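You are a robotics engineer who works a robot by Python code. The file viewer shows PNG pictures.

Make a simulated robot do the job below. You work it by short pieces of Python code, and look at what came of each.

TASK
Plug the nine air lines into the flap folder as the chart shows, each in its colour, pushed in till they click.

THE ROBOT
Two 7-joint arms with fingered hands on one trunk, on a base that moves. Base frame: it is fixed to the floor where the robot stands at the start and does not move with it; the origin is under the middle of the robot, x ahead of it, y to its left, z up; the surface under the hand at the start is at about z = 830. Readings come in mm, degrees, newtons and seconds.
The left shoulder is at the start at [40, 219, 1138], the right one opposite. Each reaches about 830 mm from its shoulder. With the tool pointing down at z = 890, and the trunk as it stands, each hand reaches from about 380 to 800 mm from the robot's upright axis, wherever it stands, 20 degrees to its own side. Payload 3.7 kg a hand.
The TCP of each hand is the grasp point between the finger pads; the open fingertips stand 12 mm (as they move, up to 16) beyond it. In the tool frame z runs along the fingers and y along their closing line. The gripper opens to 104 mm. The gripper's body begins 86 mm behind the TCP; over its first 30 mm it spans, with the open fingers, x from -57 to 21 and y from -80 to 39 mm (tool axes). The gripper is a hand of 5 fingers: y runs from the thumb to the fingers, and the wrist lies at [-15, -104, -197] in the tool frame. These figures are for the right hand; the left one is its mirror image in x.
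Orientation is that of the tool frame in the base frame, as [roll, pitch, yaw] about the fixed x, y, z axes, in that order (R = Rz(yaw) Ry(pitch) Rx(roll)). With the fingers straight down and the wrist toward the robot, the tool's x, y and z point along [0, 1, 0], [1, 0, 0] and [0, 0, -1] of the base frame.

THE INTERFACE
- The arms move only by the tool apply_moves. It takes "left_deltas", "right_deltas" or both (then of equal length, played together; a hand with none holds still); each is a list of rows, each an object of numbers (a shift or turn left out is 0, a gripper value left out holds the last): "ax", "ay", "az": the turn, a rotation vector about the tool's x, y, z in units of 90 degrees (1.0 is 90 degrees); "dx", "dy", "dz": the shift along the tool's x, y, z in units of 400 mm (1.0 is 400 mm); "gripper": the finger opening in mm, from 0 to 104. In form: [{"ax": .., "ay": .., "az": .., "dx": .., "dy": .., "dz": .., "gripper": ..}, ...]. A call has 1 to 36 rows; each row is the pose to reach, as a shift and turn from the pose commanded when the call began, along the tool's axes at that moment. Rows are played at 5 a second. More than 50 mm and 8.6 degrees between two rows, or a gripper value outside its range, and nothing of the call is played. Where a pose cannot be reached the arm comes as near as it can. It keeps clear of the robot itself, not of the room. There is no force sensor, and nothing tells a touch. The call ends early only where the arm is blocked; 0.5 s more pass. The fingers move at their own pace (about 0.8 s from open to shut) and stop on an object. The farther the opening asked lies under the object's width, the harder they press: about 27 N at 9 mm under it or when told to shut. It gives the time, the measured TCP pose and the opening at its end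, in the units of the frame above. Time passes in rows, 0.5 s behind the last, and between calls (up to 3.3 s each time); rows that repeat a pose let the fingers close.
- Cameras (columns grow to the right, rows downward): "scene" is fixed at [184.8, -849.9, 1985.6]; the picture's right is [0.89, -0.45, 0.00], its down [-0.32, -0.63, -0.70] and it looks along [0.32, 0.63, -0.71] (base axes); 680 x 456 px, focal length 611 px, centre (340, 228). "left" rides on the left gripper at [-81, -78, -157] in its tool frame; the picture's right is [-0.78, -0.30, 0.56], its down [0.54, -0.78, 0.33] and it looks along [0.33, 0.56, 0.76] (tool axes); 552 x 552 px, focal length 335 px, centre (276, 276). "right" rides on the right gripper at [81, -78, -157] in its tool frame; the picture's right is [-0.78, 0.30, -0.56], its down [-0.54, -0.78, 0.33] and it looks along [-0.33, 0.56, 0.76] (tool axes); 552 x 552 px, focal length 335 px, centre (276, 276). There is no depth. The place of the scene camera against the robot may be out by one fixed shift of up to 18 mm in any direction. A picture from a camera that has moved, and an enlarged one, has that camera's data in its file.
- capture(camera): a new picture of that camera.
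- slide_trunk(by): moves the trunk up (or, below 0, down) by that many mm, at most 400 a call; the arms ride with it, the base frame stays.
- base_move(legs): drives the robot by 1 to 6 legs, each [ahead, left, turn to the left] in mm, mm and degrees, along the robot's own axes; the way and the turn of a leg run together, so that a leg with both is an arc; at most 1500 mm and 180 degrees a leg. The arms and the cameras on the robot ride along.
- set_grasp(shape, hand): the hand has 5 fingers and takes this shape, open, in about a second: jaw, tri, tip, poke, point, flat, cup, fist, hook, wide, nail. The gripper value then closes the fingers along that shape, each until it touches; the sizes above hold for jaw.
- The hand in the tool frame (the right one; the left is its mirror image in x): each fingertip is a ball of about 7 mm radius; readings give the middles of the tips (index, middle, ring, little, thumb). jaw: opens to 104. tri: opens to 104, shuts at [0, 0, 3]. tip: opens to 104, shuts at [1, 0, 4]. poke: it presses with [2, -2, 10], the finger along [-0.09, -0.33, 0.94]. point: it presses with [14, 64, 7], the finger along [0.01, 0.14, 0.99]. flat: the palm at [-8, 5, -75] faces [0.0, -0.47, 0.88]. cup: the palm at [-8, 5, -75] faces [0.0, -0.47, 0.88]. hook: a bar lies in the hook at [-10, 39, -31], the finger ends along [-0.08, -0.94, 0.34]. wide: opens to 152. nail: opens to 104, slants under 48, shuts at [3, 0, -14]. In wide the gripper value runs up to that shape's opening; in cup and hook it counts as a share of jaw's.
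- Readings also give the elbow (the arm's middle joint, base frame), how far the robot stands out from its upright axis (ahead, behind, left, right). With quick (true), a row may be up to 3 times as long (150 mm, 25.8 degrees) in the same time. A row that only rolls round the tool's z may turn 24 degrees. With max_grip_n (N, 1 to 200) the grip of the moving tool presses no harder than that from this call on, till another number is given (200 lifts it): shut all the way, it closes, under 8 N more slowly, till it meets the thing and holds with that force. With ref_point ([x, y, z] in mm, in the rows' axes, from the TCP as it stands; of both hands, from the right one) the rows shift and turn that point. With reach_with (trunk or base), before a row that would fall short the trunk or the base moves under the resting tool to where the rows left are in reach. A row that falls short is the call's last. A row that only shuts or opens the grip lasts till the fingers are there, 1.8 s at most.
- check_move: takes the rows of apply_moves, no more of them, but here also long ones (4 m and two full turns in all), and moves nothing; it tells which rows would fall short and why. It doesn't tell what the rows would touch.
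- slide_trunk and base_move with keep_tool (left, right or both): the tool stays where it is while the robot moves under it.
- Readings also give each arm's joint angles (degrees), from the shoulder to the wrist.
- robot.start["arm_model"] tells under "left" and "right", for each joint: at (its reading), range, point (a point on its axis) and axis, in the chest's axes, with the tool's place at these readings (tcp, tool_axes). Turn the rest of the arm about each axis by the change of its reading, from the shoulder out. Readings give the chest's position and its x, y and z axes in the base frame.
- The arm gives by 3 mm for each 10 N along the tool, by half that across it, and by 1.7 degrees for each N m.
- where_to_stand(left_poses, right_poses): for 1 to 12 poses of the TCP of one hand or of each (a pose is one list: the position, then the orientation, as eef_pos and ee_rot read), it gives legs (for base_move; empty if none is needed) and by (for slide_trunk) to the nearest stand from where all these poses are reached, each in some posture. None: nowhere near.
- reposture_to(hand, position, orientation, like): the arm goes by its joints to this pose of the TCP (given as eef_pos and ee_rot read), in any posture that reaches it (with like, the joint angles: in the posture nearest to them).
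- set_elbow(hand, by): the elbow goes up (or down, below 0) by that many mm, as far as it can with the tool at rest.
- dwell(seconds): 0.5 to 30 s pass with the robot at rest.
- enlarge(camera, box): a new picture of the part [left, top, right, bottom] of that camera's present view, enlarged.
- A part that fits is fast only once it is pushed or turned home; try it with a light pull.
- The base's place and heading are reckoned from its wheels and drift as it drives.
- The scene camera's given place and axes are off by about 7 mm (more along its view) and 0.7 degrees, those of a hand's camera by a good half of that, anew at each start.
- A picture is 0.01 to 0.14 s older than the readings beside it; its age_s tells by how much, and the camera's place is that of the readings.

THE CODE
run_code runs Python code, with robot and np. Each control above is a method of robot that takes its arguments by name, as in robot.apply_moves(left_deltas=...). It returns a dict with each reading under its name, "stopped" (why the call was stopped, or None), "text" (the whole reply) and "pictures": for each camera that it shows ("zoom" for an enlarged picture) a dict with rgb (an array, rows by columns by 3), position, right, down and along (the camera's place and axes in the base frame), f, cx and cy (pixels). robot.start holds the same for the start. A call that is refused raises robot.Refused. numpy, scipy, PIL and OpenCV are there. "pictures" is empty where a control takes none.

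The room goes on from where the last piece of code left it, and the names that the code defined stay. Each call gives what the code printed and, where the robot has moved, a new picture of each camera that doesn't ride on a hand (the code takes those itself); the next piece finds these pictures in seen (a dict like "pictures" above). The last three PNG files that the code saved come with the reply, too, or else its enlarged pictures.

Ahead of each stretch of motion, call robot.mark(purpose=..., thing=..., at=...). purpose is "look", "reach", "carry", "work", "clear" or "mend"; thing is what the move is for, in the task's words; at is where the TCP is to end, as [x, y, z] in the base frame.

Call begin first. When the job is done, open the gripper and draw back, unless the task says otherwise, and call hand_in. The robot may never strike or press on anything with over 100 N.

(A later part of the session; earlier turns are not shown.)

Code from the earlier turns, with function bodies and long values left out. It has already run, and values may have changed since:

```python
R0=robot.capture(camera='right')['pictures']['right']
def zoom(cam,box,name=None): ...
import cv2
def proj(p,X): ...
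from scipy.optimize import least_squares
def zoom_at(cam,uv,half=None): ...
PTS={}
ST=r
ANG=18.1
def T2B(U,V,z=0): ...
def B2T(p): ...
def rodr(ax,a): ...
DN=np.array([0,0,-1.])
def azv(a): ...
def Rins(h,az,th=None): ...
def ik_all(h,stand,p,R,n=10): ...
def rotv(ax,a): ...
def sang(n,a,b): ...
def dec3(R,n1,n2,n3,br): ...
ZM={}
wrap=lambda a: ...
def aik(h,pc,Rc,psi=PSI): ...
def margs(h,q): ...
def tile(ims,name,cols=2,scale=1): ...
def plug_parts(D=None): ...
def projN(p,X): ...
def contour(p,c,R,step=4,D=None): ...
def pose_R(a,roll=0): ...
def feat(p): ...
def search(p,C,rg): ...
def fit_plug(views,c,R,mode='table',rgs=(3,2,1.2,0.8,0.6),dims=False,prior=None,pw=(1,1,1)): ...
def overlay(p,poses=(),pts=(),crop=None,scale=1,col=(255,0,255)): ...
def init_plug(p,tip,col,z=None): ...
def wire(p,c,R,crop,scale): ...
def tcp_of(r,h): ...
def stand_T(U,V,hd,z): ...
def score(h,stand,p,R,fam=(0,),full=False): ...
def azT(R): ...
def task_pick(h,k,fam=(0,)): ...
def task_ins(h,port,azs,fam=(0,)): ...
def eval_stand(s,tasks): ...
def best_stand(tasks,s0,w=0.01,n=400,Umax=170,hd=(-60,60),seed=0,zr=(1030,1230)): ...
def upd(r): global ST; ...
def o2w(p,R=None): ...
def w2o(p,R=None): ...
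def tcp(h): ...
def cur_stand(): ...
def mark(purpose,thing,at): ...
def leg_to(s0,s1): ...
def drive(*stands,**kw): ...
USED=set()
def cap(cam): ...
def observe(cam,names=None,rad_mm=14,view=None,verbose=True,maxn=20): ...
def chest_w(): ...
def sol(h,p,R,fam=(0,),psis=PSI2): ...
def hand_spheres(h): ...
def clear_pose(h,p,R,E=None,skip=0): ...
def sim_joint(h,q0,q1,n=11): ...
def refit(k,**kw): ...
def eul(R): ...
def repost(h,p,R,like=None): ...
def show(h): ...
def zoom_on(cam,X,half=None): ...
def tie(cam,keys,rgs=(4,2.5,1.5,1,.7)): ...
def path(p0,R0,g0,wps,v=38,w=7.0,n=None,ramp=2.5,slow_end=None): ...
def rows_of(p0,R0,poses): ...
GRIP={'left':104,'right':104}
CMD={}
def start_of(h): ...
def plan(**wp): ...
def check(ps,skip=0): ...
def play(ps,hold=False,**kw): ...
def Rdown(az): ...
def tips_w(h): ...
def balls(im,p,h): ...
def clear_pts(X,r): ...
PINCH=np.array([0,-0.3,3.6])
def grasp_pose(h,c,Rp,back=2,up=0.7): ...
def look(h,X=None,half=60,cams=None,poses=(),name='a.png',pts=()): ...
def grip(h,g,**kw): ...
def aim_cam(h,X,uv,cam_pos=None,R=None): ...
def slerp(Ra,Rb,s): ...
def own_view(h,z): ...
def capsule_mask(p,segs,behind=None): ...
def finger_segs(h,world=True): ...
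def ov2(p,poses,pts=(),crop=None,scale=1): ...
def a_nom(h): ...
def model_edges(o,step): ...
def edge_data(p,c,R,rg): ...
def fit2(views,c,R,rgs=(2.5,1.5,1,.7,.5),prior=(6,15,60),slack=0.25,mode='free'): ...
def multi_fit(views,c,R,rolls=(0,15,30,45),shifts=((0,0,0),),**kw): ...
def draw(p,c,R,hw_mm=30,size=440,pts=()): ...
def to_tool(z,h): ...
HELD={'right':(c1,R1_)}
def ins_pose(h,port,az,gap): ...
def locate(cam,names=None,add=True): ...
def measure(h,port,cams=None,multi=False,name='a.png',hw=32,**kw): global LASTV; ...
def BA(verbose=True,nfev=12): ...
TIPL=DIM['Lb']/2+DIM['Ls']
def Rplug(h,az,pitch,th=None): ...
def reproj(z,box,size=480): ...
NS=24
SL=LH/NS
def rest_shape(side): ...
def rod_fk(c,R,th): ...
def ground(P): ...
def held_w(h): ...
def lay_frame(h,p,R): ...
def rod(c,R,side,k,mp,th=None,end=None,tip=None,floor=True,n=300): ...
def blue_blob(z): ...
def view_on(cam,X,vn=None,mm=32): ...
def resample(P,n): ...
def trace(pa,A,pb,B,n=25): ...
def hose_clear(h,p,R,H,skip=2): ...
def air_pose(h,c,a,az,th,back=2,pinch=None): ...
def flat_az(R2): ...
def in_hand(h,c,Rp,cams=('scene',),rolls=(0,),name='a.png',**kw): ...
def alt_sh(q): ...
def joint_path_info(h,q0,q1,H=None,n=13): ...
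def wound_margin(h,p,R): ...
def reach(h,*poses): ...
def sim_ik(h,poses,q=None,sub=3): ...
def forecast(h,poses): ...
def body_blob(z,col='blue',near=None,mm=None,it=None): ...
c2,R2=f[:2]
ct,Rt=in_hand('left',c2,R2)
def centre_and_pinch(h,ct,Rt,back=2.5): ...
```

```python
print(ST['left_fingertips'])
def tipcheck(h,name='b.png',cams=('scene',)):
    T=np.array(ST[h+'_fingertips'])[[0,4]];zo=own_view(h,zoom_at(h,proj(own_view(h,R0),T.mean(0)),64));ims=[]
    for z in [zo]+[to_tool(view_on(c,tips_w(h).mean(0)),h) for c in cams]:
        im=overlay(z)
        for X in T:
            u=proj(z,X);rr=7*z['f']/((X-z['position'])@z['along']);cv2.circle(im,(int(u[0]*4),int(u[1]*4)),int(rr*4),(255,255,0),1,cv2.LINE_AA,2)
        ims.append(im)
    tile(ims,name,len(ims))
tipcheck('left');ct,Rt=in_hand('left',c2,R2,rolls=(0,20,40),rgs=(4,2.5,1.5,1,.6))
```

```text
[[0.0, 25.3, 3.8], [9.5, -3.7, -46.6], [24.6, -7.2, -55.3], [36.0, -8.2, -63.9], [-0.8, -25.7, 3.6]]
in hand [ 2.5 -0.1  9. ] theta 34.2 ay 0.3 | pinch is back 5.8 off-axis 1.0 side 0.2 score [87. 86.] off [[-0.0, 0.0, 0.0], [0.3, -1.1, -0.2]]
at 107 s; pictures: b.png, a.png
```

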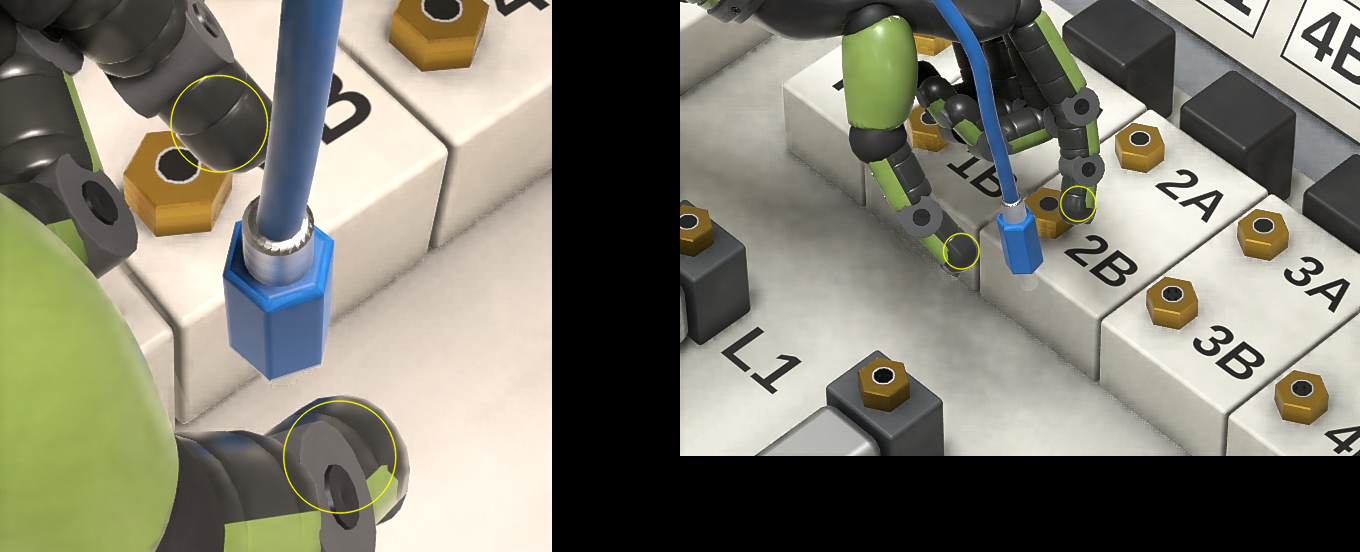

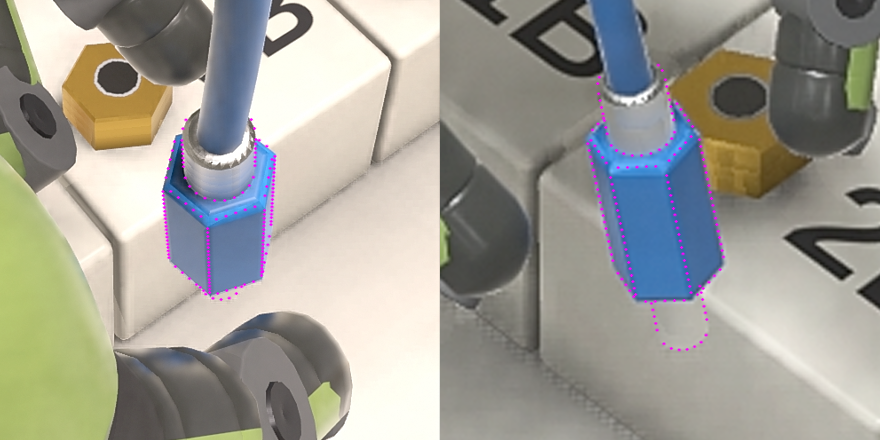

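```python
mark('reach','free plug of the blue air line',tcp('left')[0])
r=upd(robot.set_grasp(shape='tri',hand='left'));print(ST['left_fingertips'],ST['left_finger_gap']);GRIP['left']=104
r=grip('left',28);print(ST['left_fingertips'])
```

```text
[[-8.1, 58.1, 3.1], [9.4, 53.4, 3.9], [24.6, -7.2, -55.3], [35.2, -7.6, -61.9], [-0.2, -58.9, 1.9]] 100.7
left t 110.4 tcp [ 591.8 -158.3  949.6] gap 29.2 q [ 56.  45. -57. 108.  84. -48.  32.] elbow [ 312.2  205.5 1019.8] chest z 1139.1
   tips [-8.8, 21.0, 3.0] [0.4, -21.3, 3.0]
[[-8.8, 21.0, 3.0], [8.3, 19.8, 3.4], [24.6, -7.2, -55.3], [37.3, -8.3, -61.5], [0.4, -21.3, 3.0]]
at 111 s; pictures: scene
```

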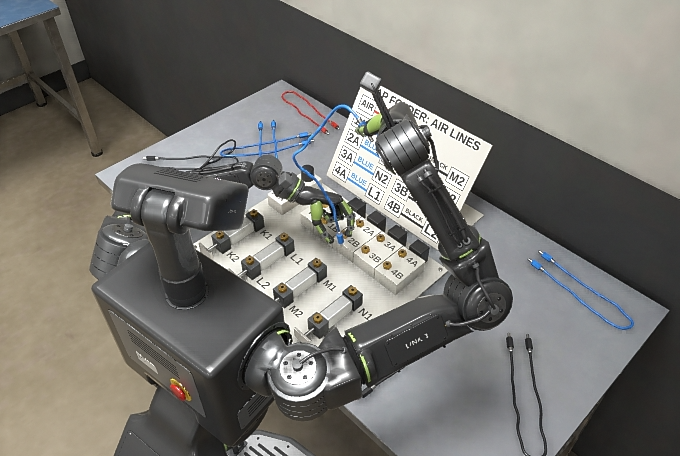

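```python
def tipcheck(h,name='b.png',cams=('scene',),idx=(0,4)):
    T=np.array(ST[h+'_fingertips'])[list(idx)];zo=own_view(h,zoom_at(h,proj(own_view(h,R0),T.mean(0)),64));ims=[]
    for z in [zo]+[to_tool(view_on(c,tips_w(h).mean(0)),h) for c in cams]:
        im=overlay(z)
        for X in T:
            u=proj(z,X);rr=7*z['f']/((X-z['position'])@z['along']);cv2.circle(im,(int(u[0]*4),int(u[1]*4)),int(rr*4),(255,255,0),1,cv2.LINE_AA,2)
        ims.append(im)
    tile(ims,name,len(ims))
tipcheck('left',idx=(0,1,4));ct,Rt=in_hand('left',c2,R2,rolls=(0,20,40),rgs=(4,2.5,1.5,1,.6))
T=np.array(ST['left_fingertips']);a=Rt[:,0];n=np.cross(a,[0,1,0]);n/=np.linalg.norm(n)
for i in (0,1,4): print(i,'along',round((T[i]-ct)@a,1),'across',round((T[i]-ct)@n,1),'y',round((T[i]-ct)[1],1))
```

```text
in hand [3.9 2.2 7. ] theta 34.3 ay 0.1 | pinch is back 5.0 off-axis -1.3 side 2.5 score [91. 94.] off [[-0.0, 0.0, 0.0], [0.2, -0.9, 0.2]]
0 along -10.5 across 8.3 y 18.8
1 along -0.5 across -5.6 y 17.6
4 along -5.3 across 0.7 y -23.5
at 112 s; pictures: b.png, a.png
```

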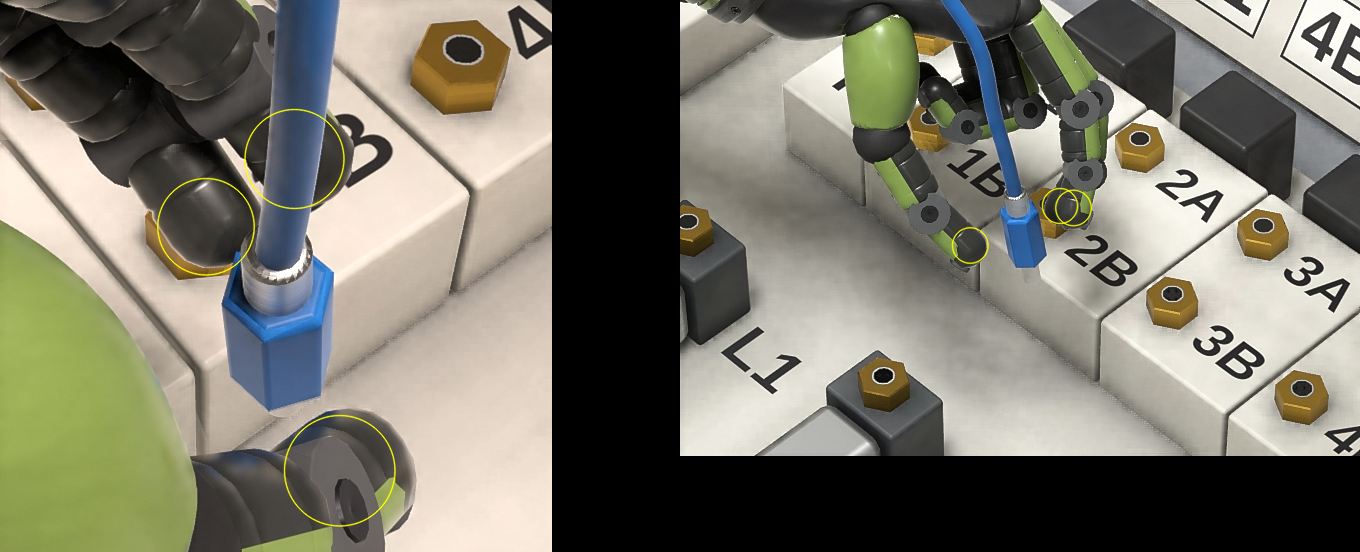

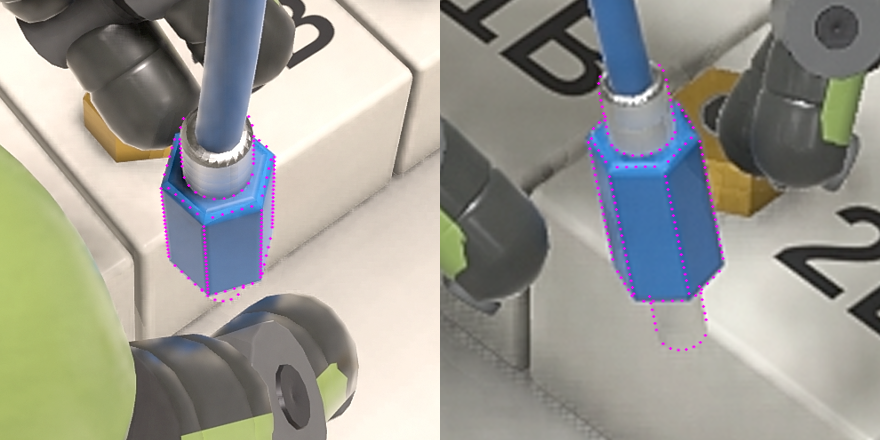

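```python
PINCH_TIP=PINCH.copy();PINCH=np.array([0,0,3.1])
p,R=tcp('left');d=np.array([3.2,1.0,8.0])-Rt[:,0]*1.2-PINCH;print(d)
r=play({'left':[(p+R@d,R,28),(p+R@d,R,28),(p+R@d,R,0)]},max_grip_n=6);print(ST['left_fingertips'])
HELD['left']=(PINCH+Rt[:,0]*1.2,Rt)
ct,Rt=in_hand('left',*held_w('left'),rolls=(0,20,40))
```

```text
[2.5 1.  3.9]
left t 114.2 tcp [ 593.  -159.7  944.9] gap 7.7 q [ 56.  44. -57. 107.  84. -48.  32.] elbow [ 312.9  201.8 1014.7] chest z 1139.1
   err [ 0.  -0.3 -0.2] [0. 0. 0.]
[[-9.7, 6.6, 5.1], [8.7, 12.4, 4.1], [24.6, -7.2, -55.3], [37.3, -8.3, -61.5], [-0.2, -15.0, 2.7]]
in hand [ 2.7 -1.3  3.5] theta 33.7 ay -2.1 | pinch is back 1.8 off-axis -2.0 side -1.3 score [58. 56.] off [[-0.0, 0.0, 0.0], [0.2, -0.4, -0.6]]
at 115 s; pictures: scene, a.png
```

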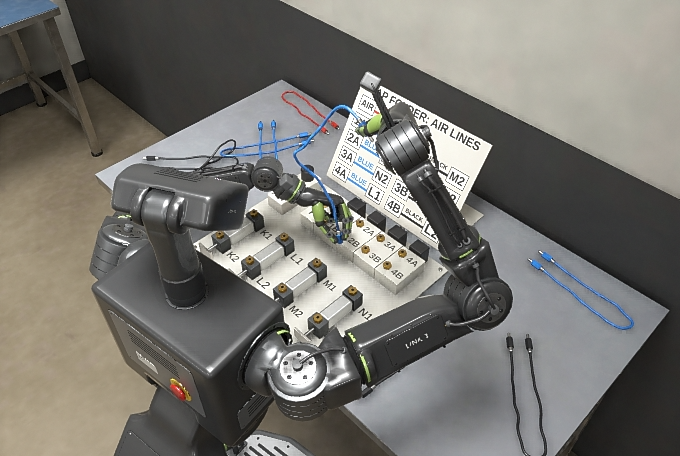

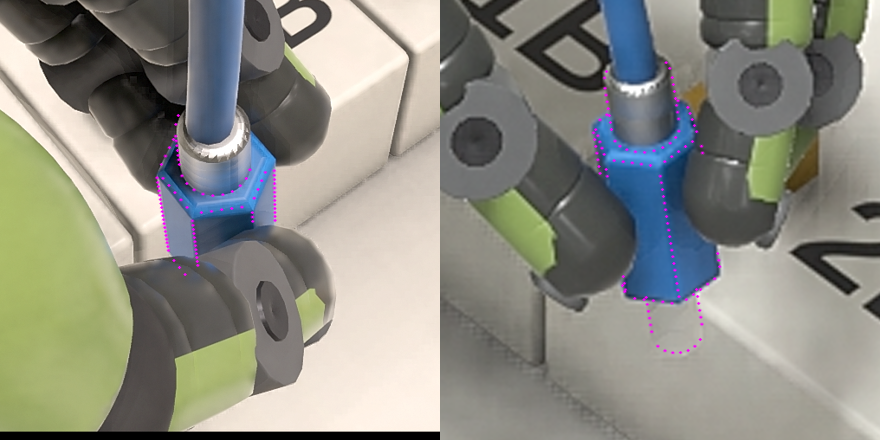

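```python
HELD['left']=(ct,Rt)
r=grip('left',0,max_grip_n=18);print(ST['left_fingertips'])
ct,Rt=in_hand('left',*held_w('left'),rolls=(0,20,40))
```

```text
left t 115.2 tcp [ 593.  -159.6  944.9] gap 5.8 q [ 56.  44. -57. 107.  84. -48.  32.] elbow [ 312.9  201.8 1014.7] chest z 1139.1
   tips [-8.7, 4.6, 3.3] [-0.7, -11.1, 2.3]
[[-8.7, 4.6, 3.3], [8.0, 10.8, 4.2], [25.7, -5.1, -63.2], [35.5, -6.7, -67.9], [-0.7, -11.1, 2.3]]
in hand [ 2.5 -0.4  1.8] theta 26.8 ay -3.5 | pinch is back 0.0 off-axis -2.8 side -0.4 score [39. 54.] off [[-0.0, 0.0, -0.0], [0.2, -0.9, 0.1]]
at 115 s; pictures: scene, a.png
```

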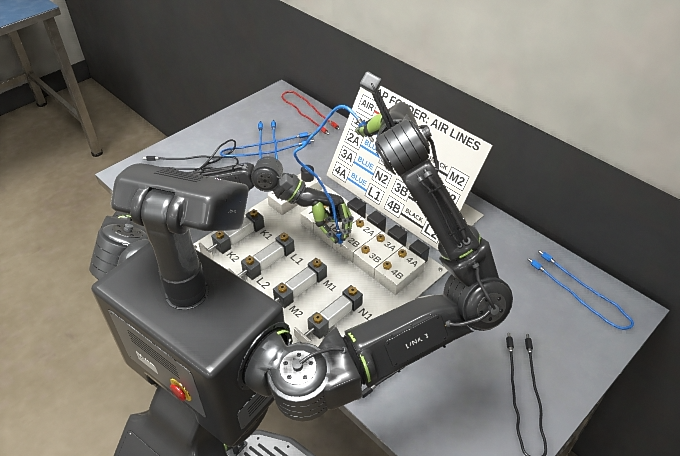

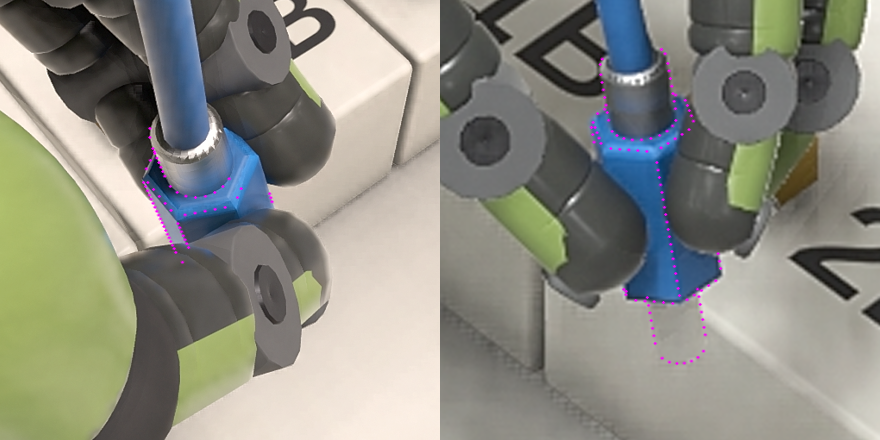

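```python
HELD['left']=(ct,Rt)
def finger_segs(h,world=True):
    T=np.array(ST[h+'_fingertips']);s=1 if h=='right' else -1
    segs=[(T[4],T[4]+[0,-12,-16],8.7),(T[4]+[0,-12,-16],T[4]+[0,-22,-45],10)]
    for i in ((0,1) if ST[h+'_shape']=='tri' else (0,)): segs+=[(T[i],T[i]+[s*2,15,-12],7.8),(T[i]+[s*2,15,-12],T[i]+[s*4,28,-32],9)]
    if world: p,R=tcp(h);segs=[(p+R@a,p+R@b,r) for a,b,r in segs]
    return segs
def safe(ps,skip=2,minc=3,arm=8):
    ok=True
    for h,p in ps.items():
        cl=[clear_pose(h,a,b,skip=skip) for a,b,_ in p];m={k:min(c[k] for c in cl) for k in cl[0]}
        o=sim_ik(h,p);ac=[]
        for (q,E,e),wp in zip(o,p):
            w=wp[0]+wp[1]@ZM[h]['wt'];ac.append(min(clear_pts(np.array([E+(w-E)*s for s in (0,.25,.5,.75)]),np.array([60,52,48,48.])).values()))
        print(h,len(p),'rows',m,'arm',int(min(ac)),'q',o[-1][0].round(),'elbow',B2T(o[-1][1]).round(),'margin',int(min(margs(h,a[0]) for a in o)),'max j2',int(max(a[0][1] for a in o)));ok&=min(m.values())>=minc and min(ac)>=arm
    q=ps if max(len(p) for p in ps.values())<=36 else {h:p[::-1][::2][::-1] for h,p in ps.items()}
    t=robot.check_move(**{h+'_deltas':rows_of(*start_of(h),p) for h,p in q.items()})['text']
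    if not t.startswith('every'): print(t[:400]);ok=False
    if not ok: print('NOT PLAYED')
    return ok
ph,Rh=ins_pose('left','3A',-108,10);pr,Rr=tcp('right')
ps=plan(left=[(ph+T2B(-25,5,22),Rh,0),(ph,Rh,0,15)],right=[(pr+T2B(100,-20,-65),Rr,0)],v=28)
if safe(ps):
    mark('carry','blue air line to 3A',ph);r=play(ps);tile([cap('right')['rgb'],cap('left')['rgb']],'b.png');tip,Rp=measure('left','3A',cams=['left','scene'],multi=True)
```

```text
left 9 rows {'table': 105, 'board': 47, 'chart': 104, 'wall': 309} arm 96 q [ 68.  23. -63.  75.  81. -55.  17.] elbow [ 404.  111. 1038.] margin 38 max j2 43
right 9 rows {'table': 421, 'board': 369, 'chart': 318, 'wall': 359} arm 245 q [ 84.  33. -31.  99.  71. -87.  79.] elbow [ 492. -596. 1127.] margin 16 max j2 33
left t 118.3 tcp [ 706.6 -190.5  922. ] gap 5.0 q [ 68.  24. -64.  76.  82. -55.  17.] elbow [ 403.4  114.5 1038. ] chest z 1137.7
   err [ 0.4  0.1 -0.6] [-0.5 -0.  -0.3]
right t 118.3 tcp [ 662.2 -275.7 1265.5] gap 7.1 q [ 84.  33. -30. 100.  71. -87.  80.] elbow [ 492.1 -596.4 1127.5] chest z 1137.7
   err [1.2 0.8 0.7] [ 0.  -0.1  0. ]
left sees ['2A', '4A', '2B', '3B', '4B'] corr [0.55, -0.34, 1.09, 0.09, 0.04, 0.06] maxres px 0.05
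tip-port (U,V,z) [0.08, -2.76, 8.18] tilt [-6.2 -7.6] score [ 9. 33.] in hand [4.9 1.6 2.5] theta 17.6 ay -6.0 off 0.0
at 119 s; pictures: scene, b.png, a.png
```

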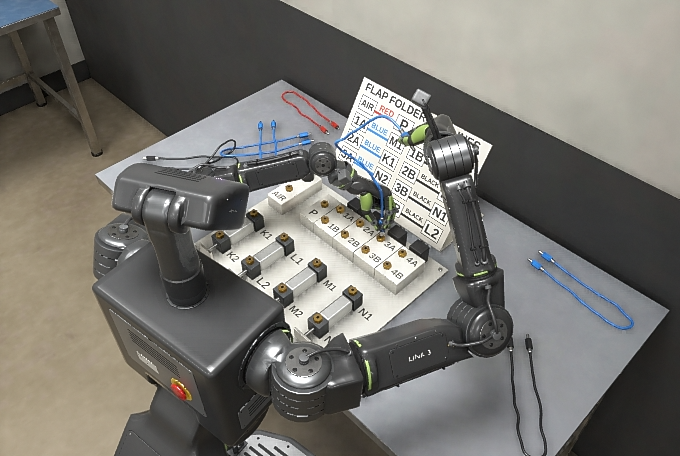

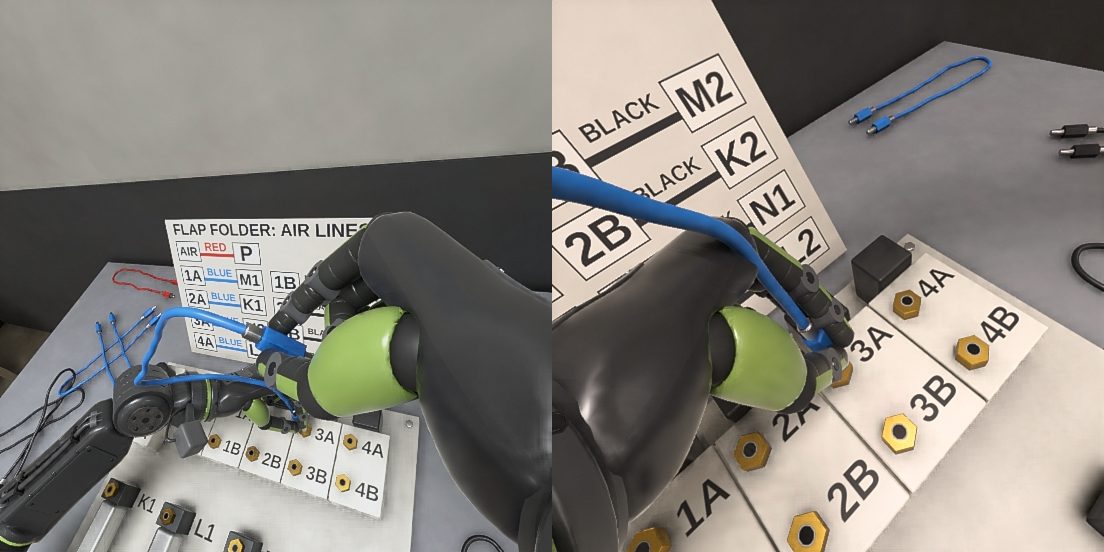

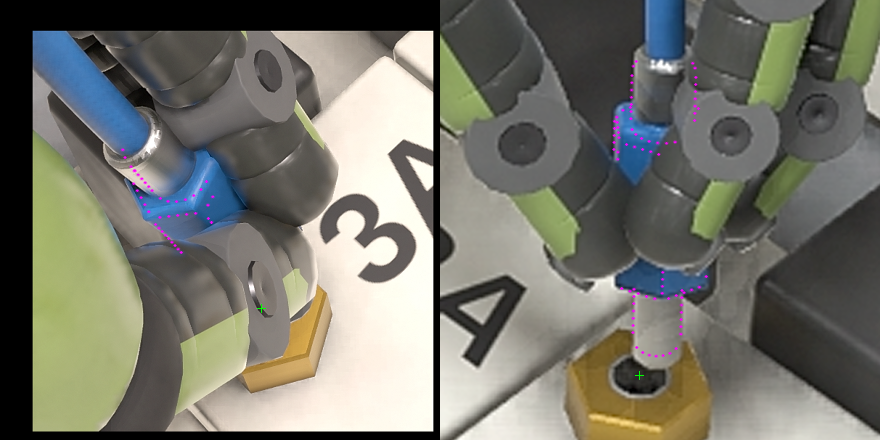

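```python
print(ST['left_fingertips'])
vl=locate('left');vr=locate('right');c,Rp=held_w('left')
V3=[view_on('left',c,vl),view_on('scene',c),view_on('right',c,vr)]
def crop(p,X,hw_mm=30,size=450):
    ppm=p['f']/((X-p['position'])@p['along']);hw=hw_mm*ppm;u=proj(p,X);s=size/(2*hw);o=u-hw
    M=np.array([[s,0,-(o[0]-.5)*s-.5],[0,s,-(o[1]-.5)*s-.5]]);im=cv2.warpAffine(np.asarray(p['rgb']).astype(np.uint8),M,(size,size),flags=cv2.INTER_CUBIC)
    q=dict(p);q.pop('_f',None);q.pop('mask',None);q.update(rgb=(255*(im/255.)**.8).astype(np.uint8),f=p['f']*s,cx=(p['cx']-o[0])*s,cy=(p['cy']-o[1])*s);return q
C3=[crop(z,c) for z in V3];tile([q['rgb'] for q in C3],'a.png',3)
```

```text
[[-6.1, 1.2, 2.3], [9.3, 11.8, 5.2], [24.5, -3.6, -64.9], [37.0, -4.9, -69.3], [-0.7, -8.8, 2.5]]
left sees ['2A', '4A', '2B', '3B', '4B'] corr [0.54, -0.34, 1.08, 0.1, 0.04, 0.06] maxres px 0.05
right sees ['4A', '1B', '2B', '3B', '4B', 'K1', 'L1'] corr [-0.79, 0.88, 1.29, 0.16, -0.03, -0.05] maxres px 0.05
at 119 s; pictures: a.png
```

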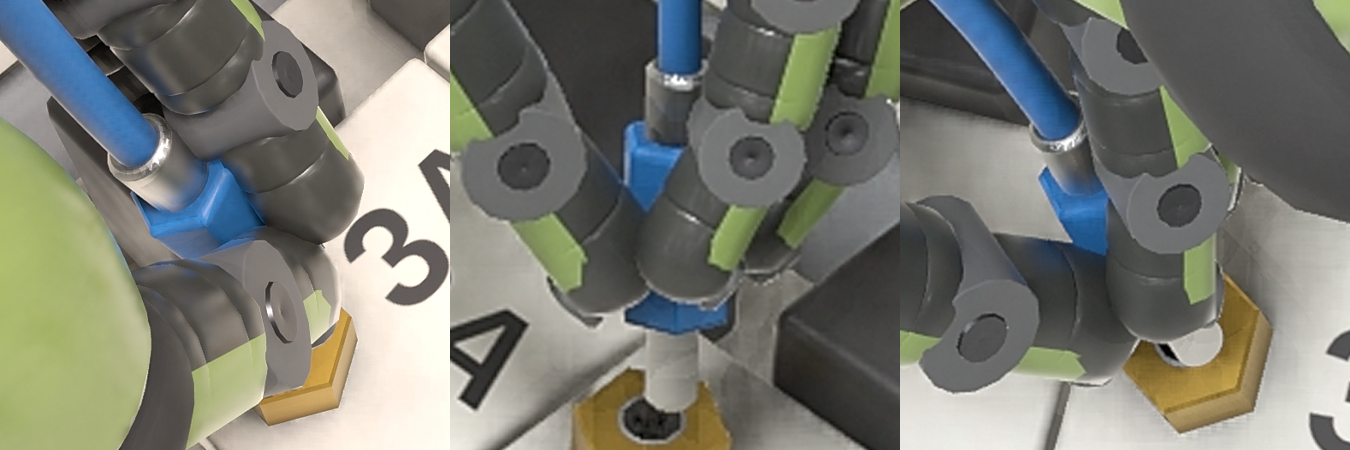

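```python
def from_clicks(C,cols,tips,c0=None):
    """cols/tips: {view index:(u,v)} of the collar's end centre and the stem's end centre"""
    L=TIPL+23
    def res(x):
        a=np.array([x[3],x[4],-1]);a/=np.linalg.norm(a);r=[]
        for i,uv in cols.items(): r+=list(proj(C[i],x[:3]-a*23)-uv)
        for i,uv in tips.items(): r+=list(proj(C[i],x[:3]+a*TIPL)-uv)
        return np.r_[r,x[3:]*.5]
    s=least_squares(res,np.r_[c0,0,0]);a=np.array([s.x[3],s.x[4],-1]);print('click residual px',s.fun[:-2].round(1));return s.x[:3],pose_R(a)
def refine(h,port,views,c,Rp,name='a.png',rolls=(0,15,30,45),**kw):
    p,R=tcp(h)
    for z in views: z['mask']=capsule_mask(z,finger_segs(h),c)
    f=multi_fit(views,c,Rp,rolls=rolls,**{**dict(rgs=(1.2,.8,.5),prior=(1.5,4,60)),**kw});c,Rp,sc,off=f;tip=c+Rp[:,0]*TIPL;HELD[h]=(R.T@(c-p),R.T@Rp)
    print('tip-port (U,V,z)',B2T(tip-PTS[port]).round(2).tolist(),'tilt',np.degrees(B2T(Rp[:,0])[:2]).round(1),'score',np.round(sc),'in hand',HELD[h][0],'theta',round(np.degrees(np.arctan2(HELD[h][1][0,0]*(-1 if h=='right' else 1),HELD[h][1][2,0])),1),'ay',round(np.degrees(HELD[h][1][1,0]),1))
    tile([draw(z,c+o,Rp,32,pts=[PTS[port]]) for z,o in zip(views,off)],name,len(views));return tip,Rp
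c,Rp=from_clicks(C3,{0:(137,145),1:(228,68),2:(157,133)},{1:(221,400),2:(297,343)},c);print(B2T(c+Rp[:,0]*TIPL-PTS['3A']),np.degrees(B2T(Rp[:,0])[:2]))
tip,Rp=refine('left','3A',V3,c,Rp)
```

```text
click residual px [ 5.8  2.3 -1.3 -0.1 -0.7 -6.5 -1.4 -0.5  1.5 -0.3]
[-3.4 -5.6 10.6] [-11.8 -12.9]
tip-port (U,V,z) [-4.25, -6.52, 10.87] tilt [-14.1 -14.2] score [23. 47. 23.] in hand [3.5 1.4 1.6] theta 7.7 ay -10.1
at 119 s; pictures: a.png
```

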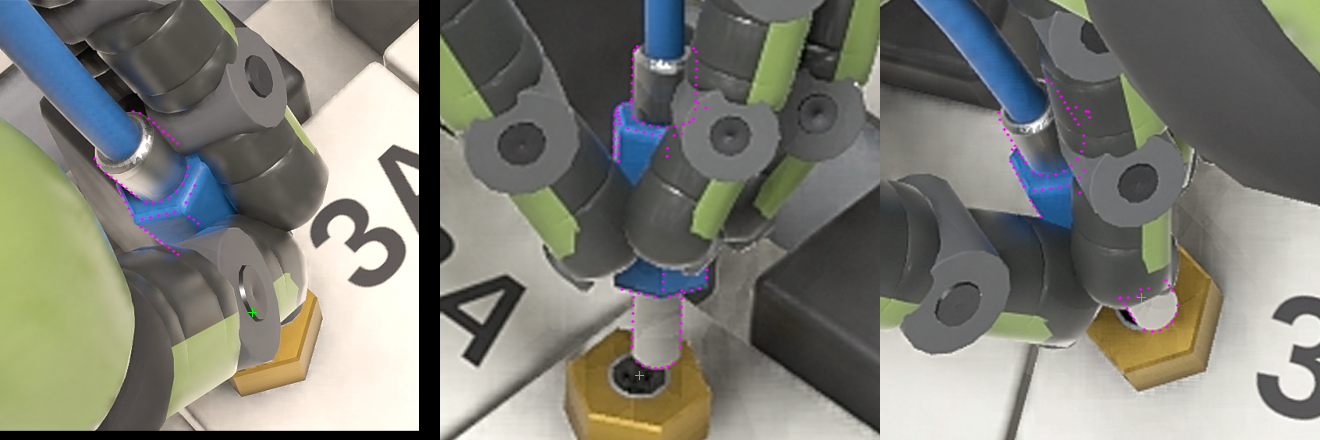

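```python
def align_pose(h,port,gap):
    p,R=tcp(h);c,Rp=HELD[h];a=R@Rp[:,0];ax=np.cross(a,DN);Rn=rodr(ax/np.linalg.norm(ax),np.arccos(np.clip(a@DN,-1,1)))@R
    return PTS[port]+[0,0,gap]-Rn@(c+Rp[:,0]*TIPL),Rn
def views3(h,cams):
    c,Rp=held_w(h);return [view_on(cam,c,locate(cam) if cam!='scene' else None) for cam in cams]
ph,Rh=align_pose('left','3A',5);ps=plan(left=[(ph,Rh,0)],v=8,w=5)
if safe(ps):
    r=play(ps);print(ST['left_fingertips']);V3=views3('left',['left','scene','right']);c,Rp=held_w('left');C3=[crop(z,c) for z in V3];tile([q['rgb'] for q in C3],'b.png',3)
    tip,Rp=refine('left','3A',V3,c,Rp,rgs=(2,1.2,.8,.5),prior=(2,8,60))
```

```text
left 7 rows {'table': 97, 'board': 44, 'chart': 104, 'wall': 309} arm 101 q [ 70.  25. -71.  88.  58. -54.  28.] elbow [ 403.  121. 1046.] margin 46 max j2 25
left t 120.8 tcp [ 703.1 -191.3  917.1] gap 4.9 q [ 70.  25. -70.  89.  58. -54.  29.] elbow [ 400.2  120.6 1044.9] chest z 1137.7
   err [-0.5 -0.1  0.4] [0.1 0.2 0.1]
[[-6.7, -0.1, 1.3], [10.1, 12.4, 4.8], [24.5, -3.6, -64.9], [37.0, -4.9, -69.3], [0.7, -8.8, 1.2]]
left sees ['2A', '4A', '2B', '3B', '4B'] corr [-0.27, -1.85, 0.41, 0.15, -0.06, 0.15] maxres px 0.05
right sees ['4A', '2B', '3B', '4B', 'L1'] corr [-0.35, 0.43, 1.03, 0.21, 0.01, -0.03] maxres px 0.04
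tip-port (U,V,z) [0.57, 2.17, 5.56] tilt [1.  2.7] score [21. 32. 28.] in hand [4.6 1.4 1.4] theta 10.5 ay -10.2
at 121 s; pictures: scene, b.png, a.png
```

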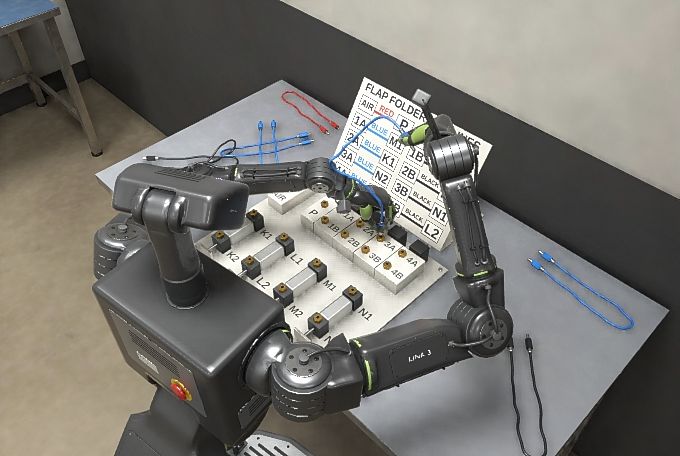

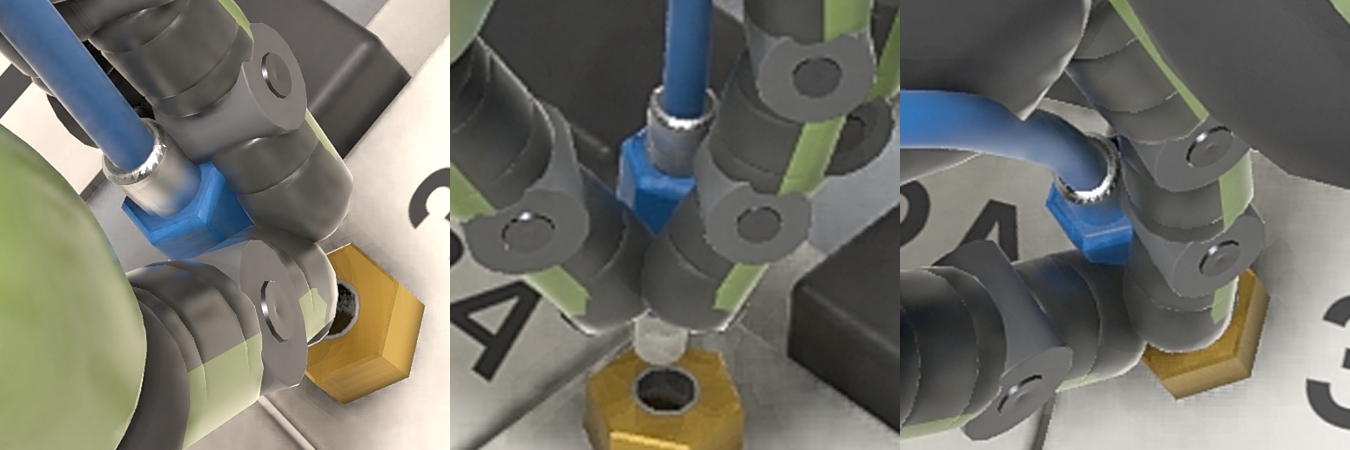

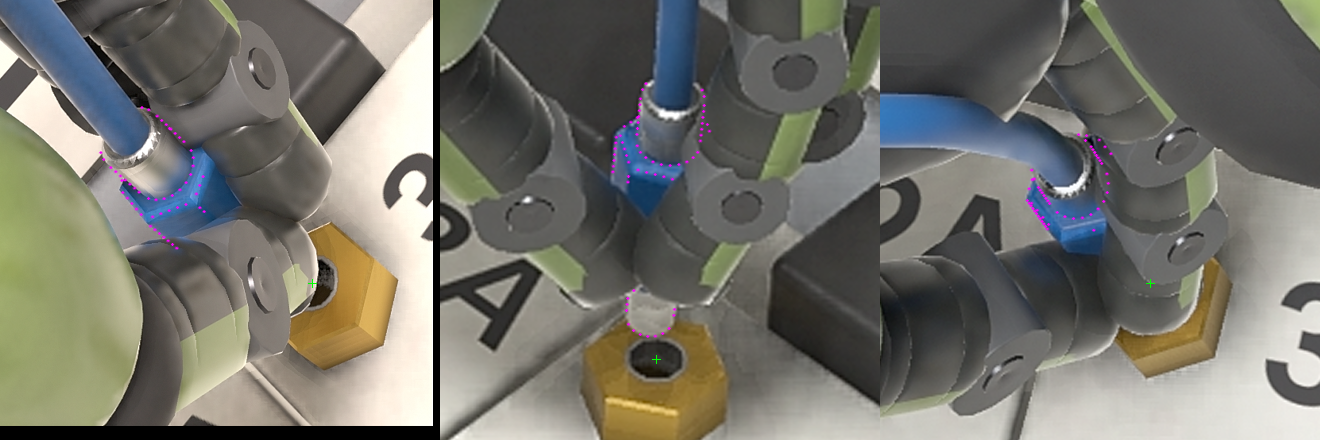

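```python
ph,Rh=align_pose('left','3A',2)
ps=plan(left=[(ph,Rh,0,3),(ph-[0,0,6],Rh,0,2.5)],w=3)
mark('work','blue air line into 3A',ph-[0,0,16])
r=play(ps,hold=True);print(ST['left_fingertips']);V3=views3('left',['left','scene','right']);c,Rp=held_w('left');C3=[crop(z,c) for z in V3]
tip,Rp=refine('left','3A',V3,c,Rp,rgs=(2,1.2,.8,.5),prior=(2,8,60),rolls=(0,))
```

```text
left t 122.5 tcp [ 702.  -191.2  908.5] gap 4.6 q [ 68.  26. -70.  88.  60. -52.  28.] elbow [ 397.9  120.6 1038.5] chest z 1137.7
   err [-1.   1.   0.7] [ 0.1 -0.2 -0.2]
[[-8.5, 0.3, 1.6], [10.2, 10.5, 4.2], [24.5, -3.6, -64.9], [37.0, -4.9, -69.3], [-0.5, -10.4, 2.4]]
left sees ['2A', '4A', '2B', '3B', '4B'] corr [-0.84, -0.96, 0.39, 0.14, -0.08, -0.02] maxres px 0.05
right sees ['4A', '2B', '3B', '4B', 'L1'] corr [-0.42, 0.47, 0.98, 0.21, 0.01, -0.03] maxres px 0.04
tip-port (U,V,z) [-0.76, 0.84, -3.45] tilt [2.1 0.1] score [19. 27. 20.] in hand [4.1 0.8 1.6] theta 11.4 ay -8.6
at 123 s; pictures: scene, a.png
```

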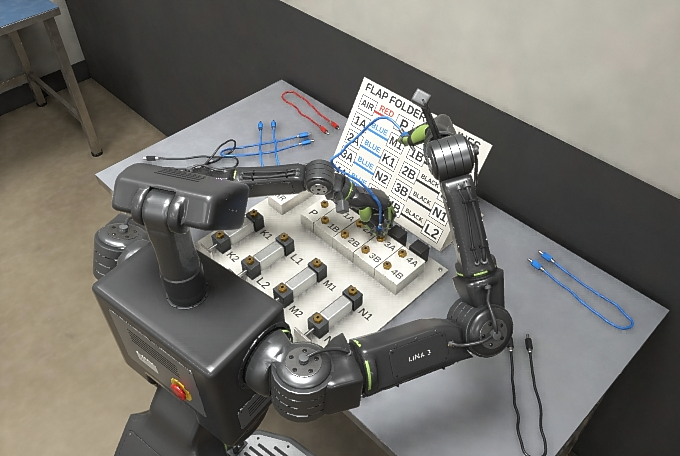

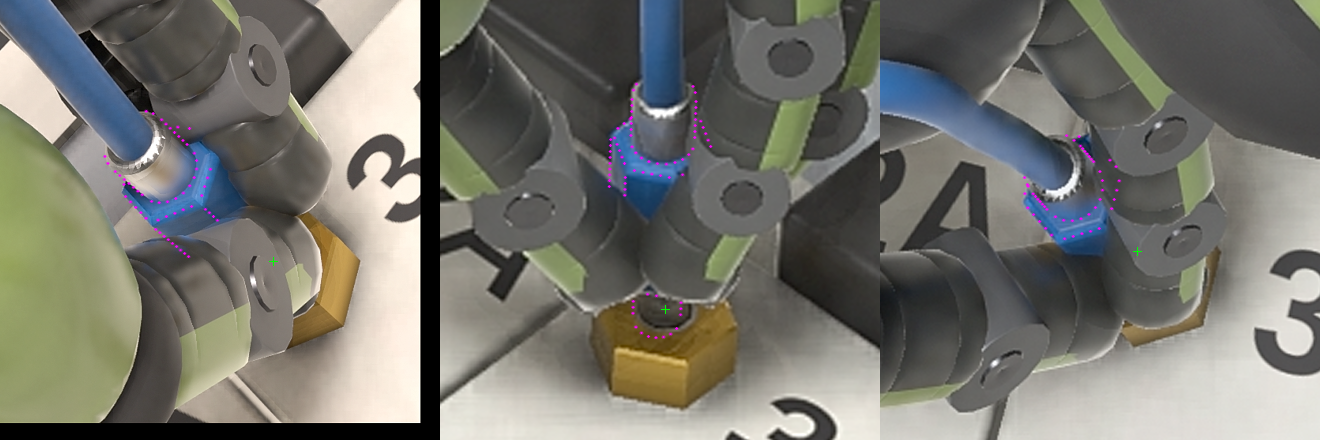

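```python
def push(h,dz,v=3.0,quiet=True,g=None):
    p,R=start_of(h);n=max(1,int(np.ceil(abs(dz)/v)));poses=[(p+[0,0,-dz*(i+1)/n],R,g) for i in range(n)]
    r=upd(robot.apply_moves(**{h+'_deltas':rows_of(p,R,poses)}));CMD[h]=poses[-1][:2];a,b=tcp(h)
    print('aim z',round(CMD[h][0][2],1),'is',round(a[2],1),'lag',B2T(a-CMD[h][0]),'gap',ST[h+'_finger_gap'],'tips',ST[h+'_fingertips'][0],ST[h+'_fingertips'][4]);return r
r=push('left',11);r=push('left',4)
V3=views3('left',['left','scene','right']);c,Rp=held_w('left')
tip,Rp=refine('left','3A',V3,c,Rp,rgs=(3,2,1.2,.8,.5),prior=(4,8,60),rolls=(0,),shifts=((0,0,0),(-3,0,0),(-6,0,0)))
```

```text
aim z 896.8 is 901.0 lag [0.9 2.8 4.2] gap 3.7 tips [-7.0, -1.4, 0.2] [1.1, -11.0, 1.9]
aim z 892.8 is 899.9 lag [ 0.1 -0.5  7.1] gap 4.0 tips [-8.2, -2.0, 0.6] [0.5, -8.6, 2.7]
left sees ['2A', '4A', '2B', '3B', '4B'] corr [-0.55, -0.99, 0.76, 0.14, -0.09, 0.1] maxres px 0.05
right sees ['4A', '2B', '3B', '4B', 'L1'] corr [-0.37, 0.44, 0.98, 0.2, 0.01, -0.03] maxres px 0.04
tip-port (U,V,z) [1.56, 0.78, -9.98] tilt [3.3 1.7] score [20. 26. 22.] in hand [ 4.7  1.5 -0.5] theta 13.5 ay -8.6
at 125 s; pictures: scene, a.png
```

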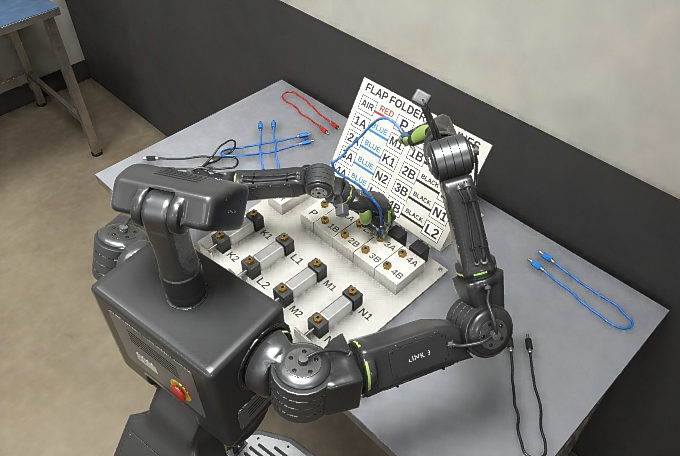

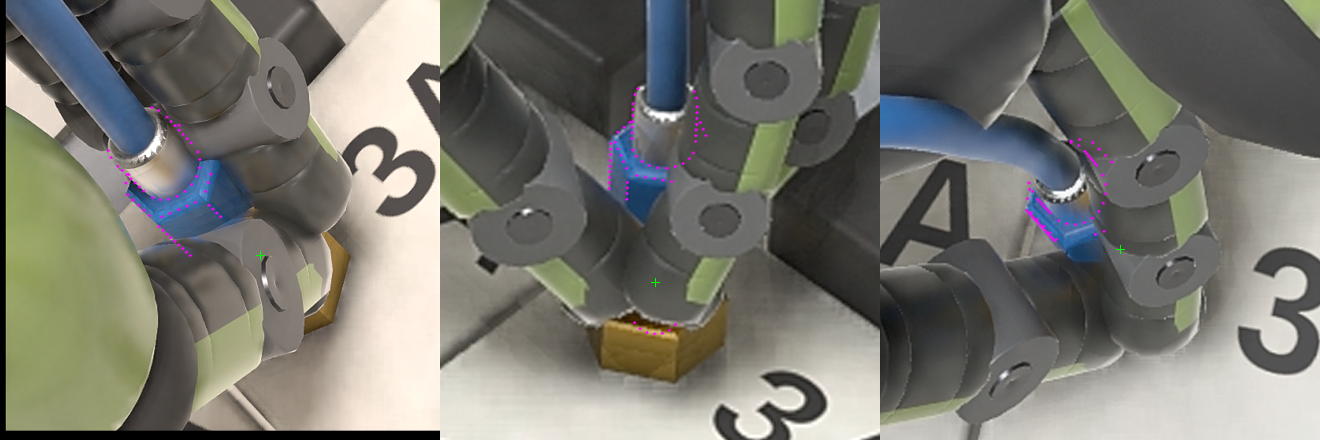

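```python
zb=view_on('scene',PTS['3A']+[0,0,15])
r=grip('left',0,max_grip_n=200)
r=push('left',4)
za=view_on('scene',PTS['3A']+[0,0,15])
def ruler(z,port,hs=(0,26,36),size=500,mm=28):
    q=crop(z,PTS[port]+[0,0,18],mm,size);im=np.ascontiguousarray(q['rgb'])
    for hh in hs:
        a=np.linspace(0,2*np.pi,30);rr={0:5,26:7.2,36:4.6}.get(hh,4.6)
        for u in projN(q,PTS[port]+np.c_[rr*np.cos(a),rr*np.sin(a),np.full(30,hh)]): cv2.circle(im,(int(u[0]),int(u[1])),1,(255,0,255),-1)
    return im
tile([ruler(zb,'3A'),ruler(za,'3A')],'a.png')
```

```text
left t 125.7 tcp [ 702.  -191.3  898.4] gap 3.0 q [ 67.  26. -70.  87.  58. -50.  27.] elbow [ 394.9  122.8 1032.6] chest z 1138.9
   tips [-4.2, -2.5, 1.1] [1.6, -9.1, 2.7]
aim z 888.8 is 895.7 lag [-0.8  1.4  6.9] gap 2.9 tips [-6.2, -3.2, 0.5] [1.6, -9.1, 2.7]
at 127 s; pictures: scene, a.png
```

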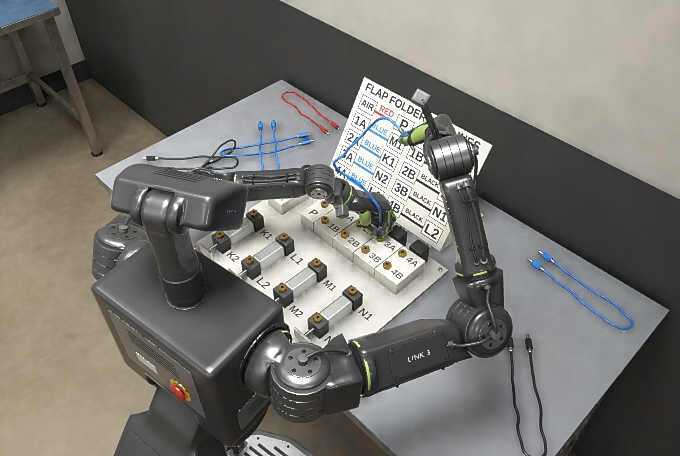

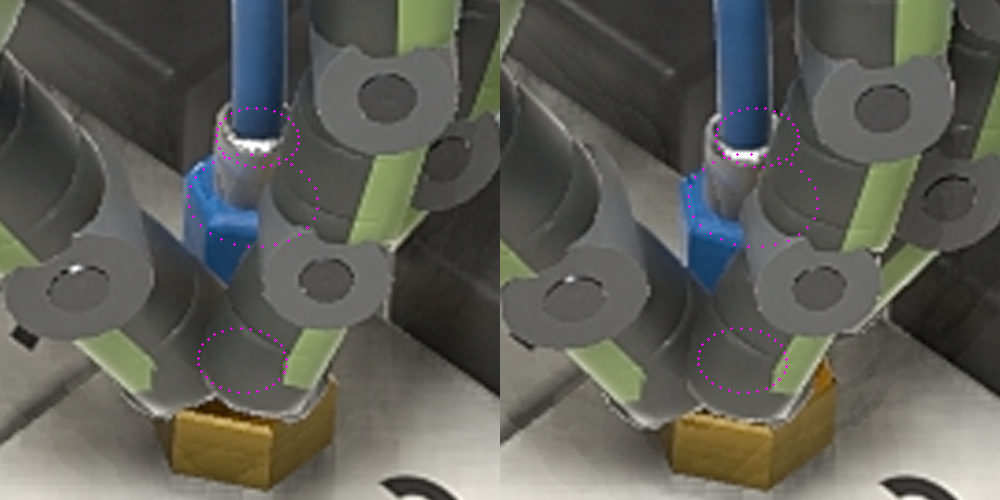

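```python
r=push('left',-14,v=4)
zc=view_on('scene',PTS['3A']+[0,0,15]);tile([ruler(za,'3A'),ruler(zc,'3A')],'a.png')
```

```text
aim z 902.8 is 898.6 lag [ 1.1  1.2 -4.2] gap 2.8 tips [-7.2, -2.2, 0.8] [1.1, -9.5, 2.9]
at 128 s; pictures: scene, a.png
```

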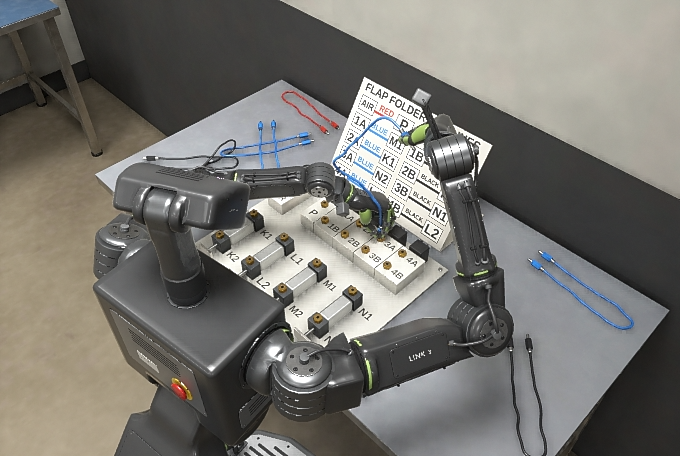

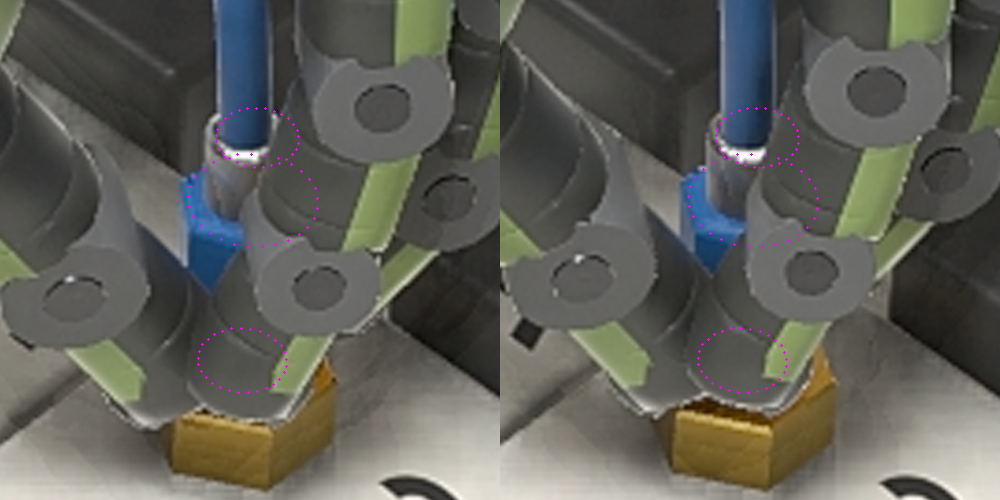

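```python
USED.add('3A');KH=2.8e6;MP=400
c,Rl=lay_frame('right',*tcp('right'))
P,thn=rod(c,Rl,-1,KH,MP,floor=False,n=60);P,thn=rod(c,Rl,-1,KH,MP,th=thn,end=(PTS['3A']+[0,0,13],DN),floor=False)
print('now: apex',B2T(P[NS//2]),'torque',thn[0]*2*KH/SL/1e3)
def frame_theta(h,p,R,th):
    s=1 if h=='right' else -1;t=np.radians(th);a=np.array([-s*np.sin(t),0,np.cos(t)]);y=np.array([0,s*1.,0]);return p+R@(PINCH_TIP+a*3),R@np.c_[a,y,np.cross(a,y)]
def sweep(h,p0,R0_,p1,R1_,theta,th,side,port,cap_=55,n=8):
    for s in np.arange(1,n+1)/n:
        p=p0+(p1-p0)*s;R=slerp(R0_,R1_,s)
        for it in range(12):
            P,th=rod(*frame_theta(h,p,R,theta),side,KH,MP,th=th,end=(PTS[port]+[0,0,13],DN),n=60);ty=th[0,1]*2*KH/SL/1e3
            if abs(ty)<=cap_: break
            theta+=np.clip((abs(ty)-cap_)*.8+1,0,12)*np.sign(ty)
    return theta,ty,P,th
p0,R0_=tcp('right');stn=stand_T(*cur_stand())
for az in (120,150,165,180,200):
    R1_=Rins('right',az+ANG,42);p1=PTS['N2']+[0,0,55];t1,ty,P,th=sweep('right',p0,R0_,p1,R1_,97,thn,-1,'3A');t2,ty2,P2,th2=sweep('right',p1,R1_,p1,R1_,t1,th,-1,'3A',cap_=12,n=2)
    print(az,'reach',int(score('right',stn,p1,R1_)),'theta full grip',round(t1),round(ty),'light grip',round(t2),'apex',B2T(P2[NS//2]).round(),'top',P2[:,2].max().round(),'hose-hand',hose_clear('right',p1,R1_,resample(P2[1:NS],80)))
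```

```text
now: apex [ 658.9 -104.3 1128.5] torque [  9.8  84.6 -17.5]
120 reach -99 theta full grip 122 4 light grip 122 apex [539. -55. 961.] top 973.0 hose-hand (44, 2)
150 reach 16 theta full grip 123 0 light grip 123 apex [519. -74. 953.] top 968.0 hose-hand (43, 2)
165 reach 25 theta full grip 123 -3 light grip 123 apex [510. -85. 951.] top 966.0 hose-hand (42, 2)
180 reach 34 theta full grip 124 -8 light grip 124 apex [501. -97. 954.] top 965.0 hose-hand (42, 2)
200 reach 32 theta full grip 125 -21 light grip -8 apex [ 611. -285. 1097.] top 1097.0 hose-hand (-47, 18)
at 128 s; pictures: none, as the robot has not moved
```

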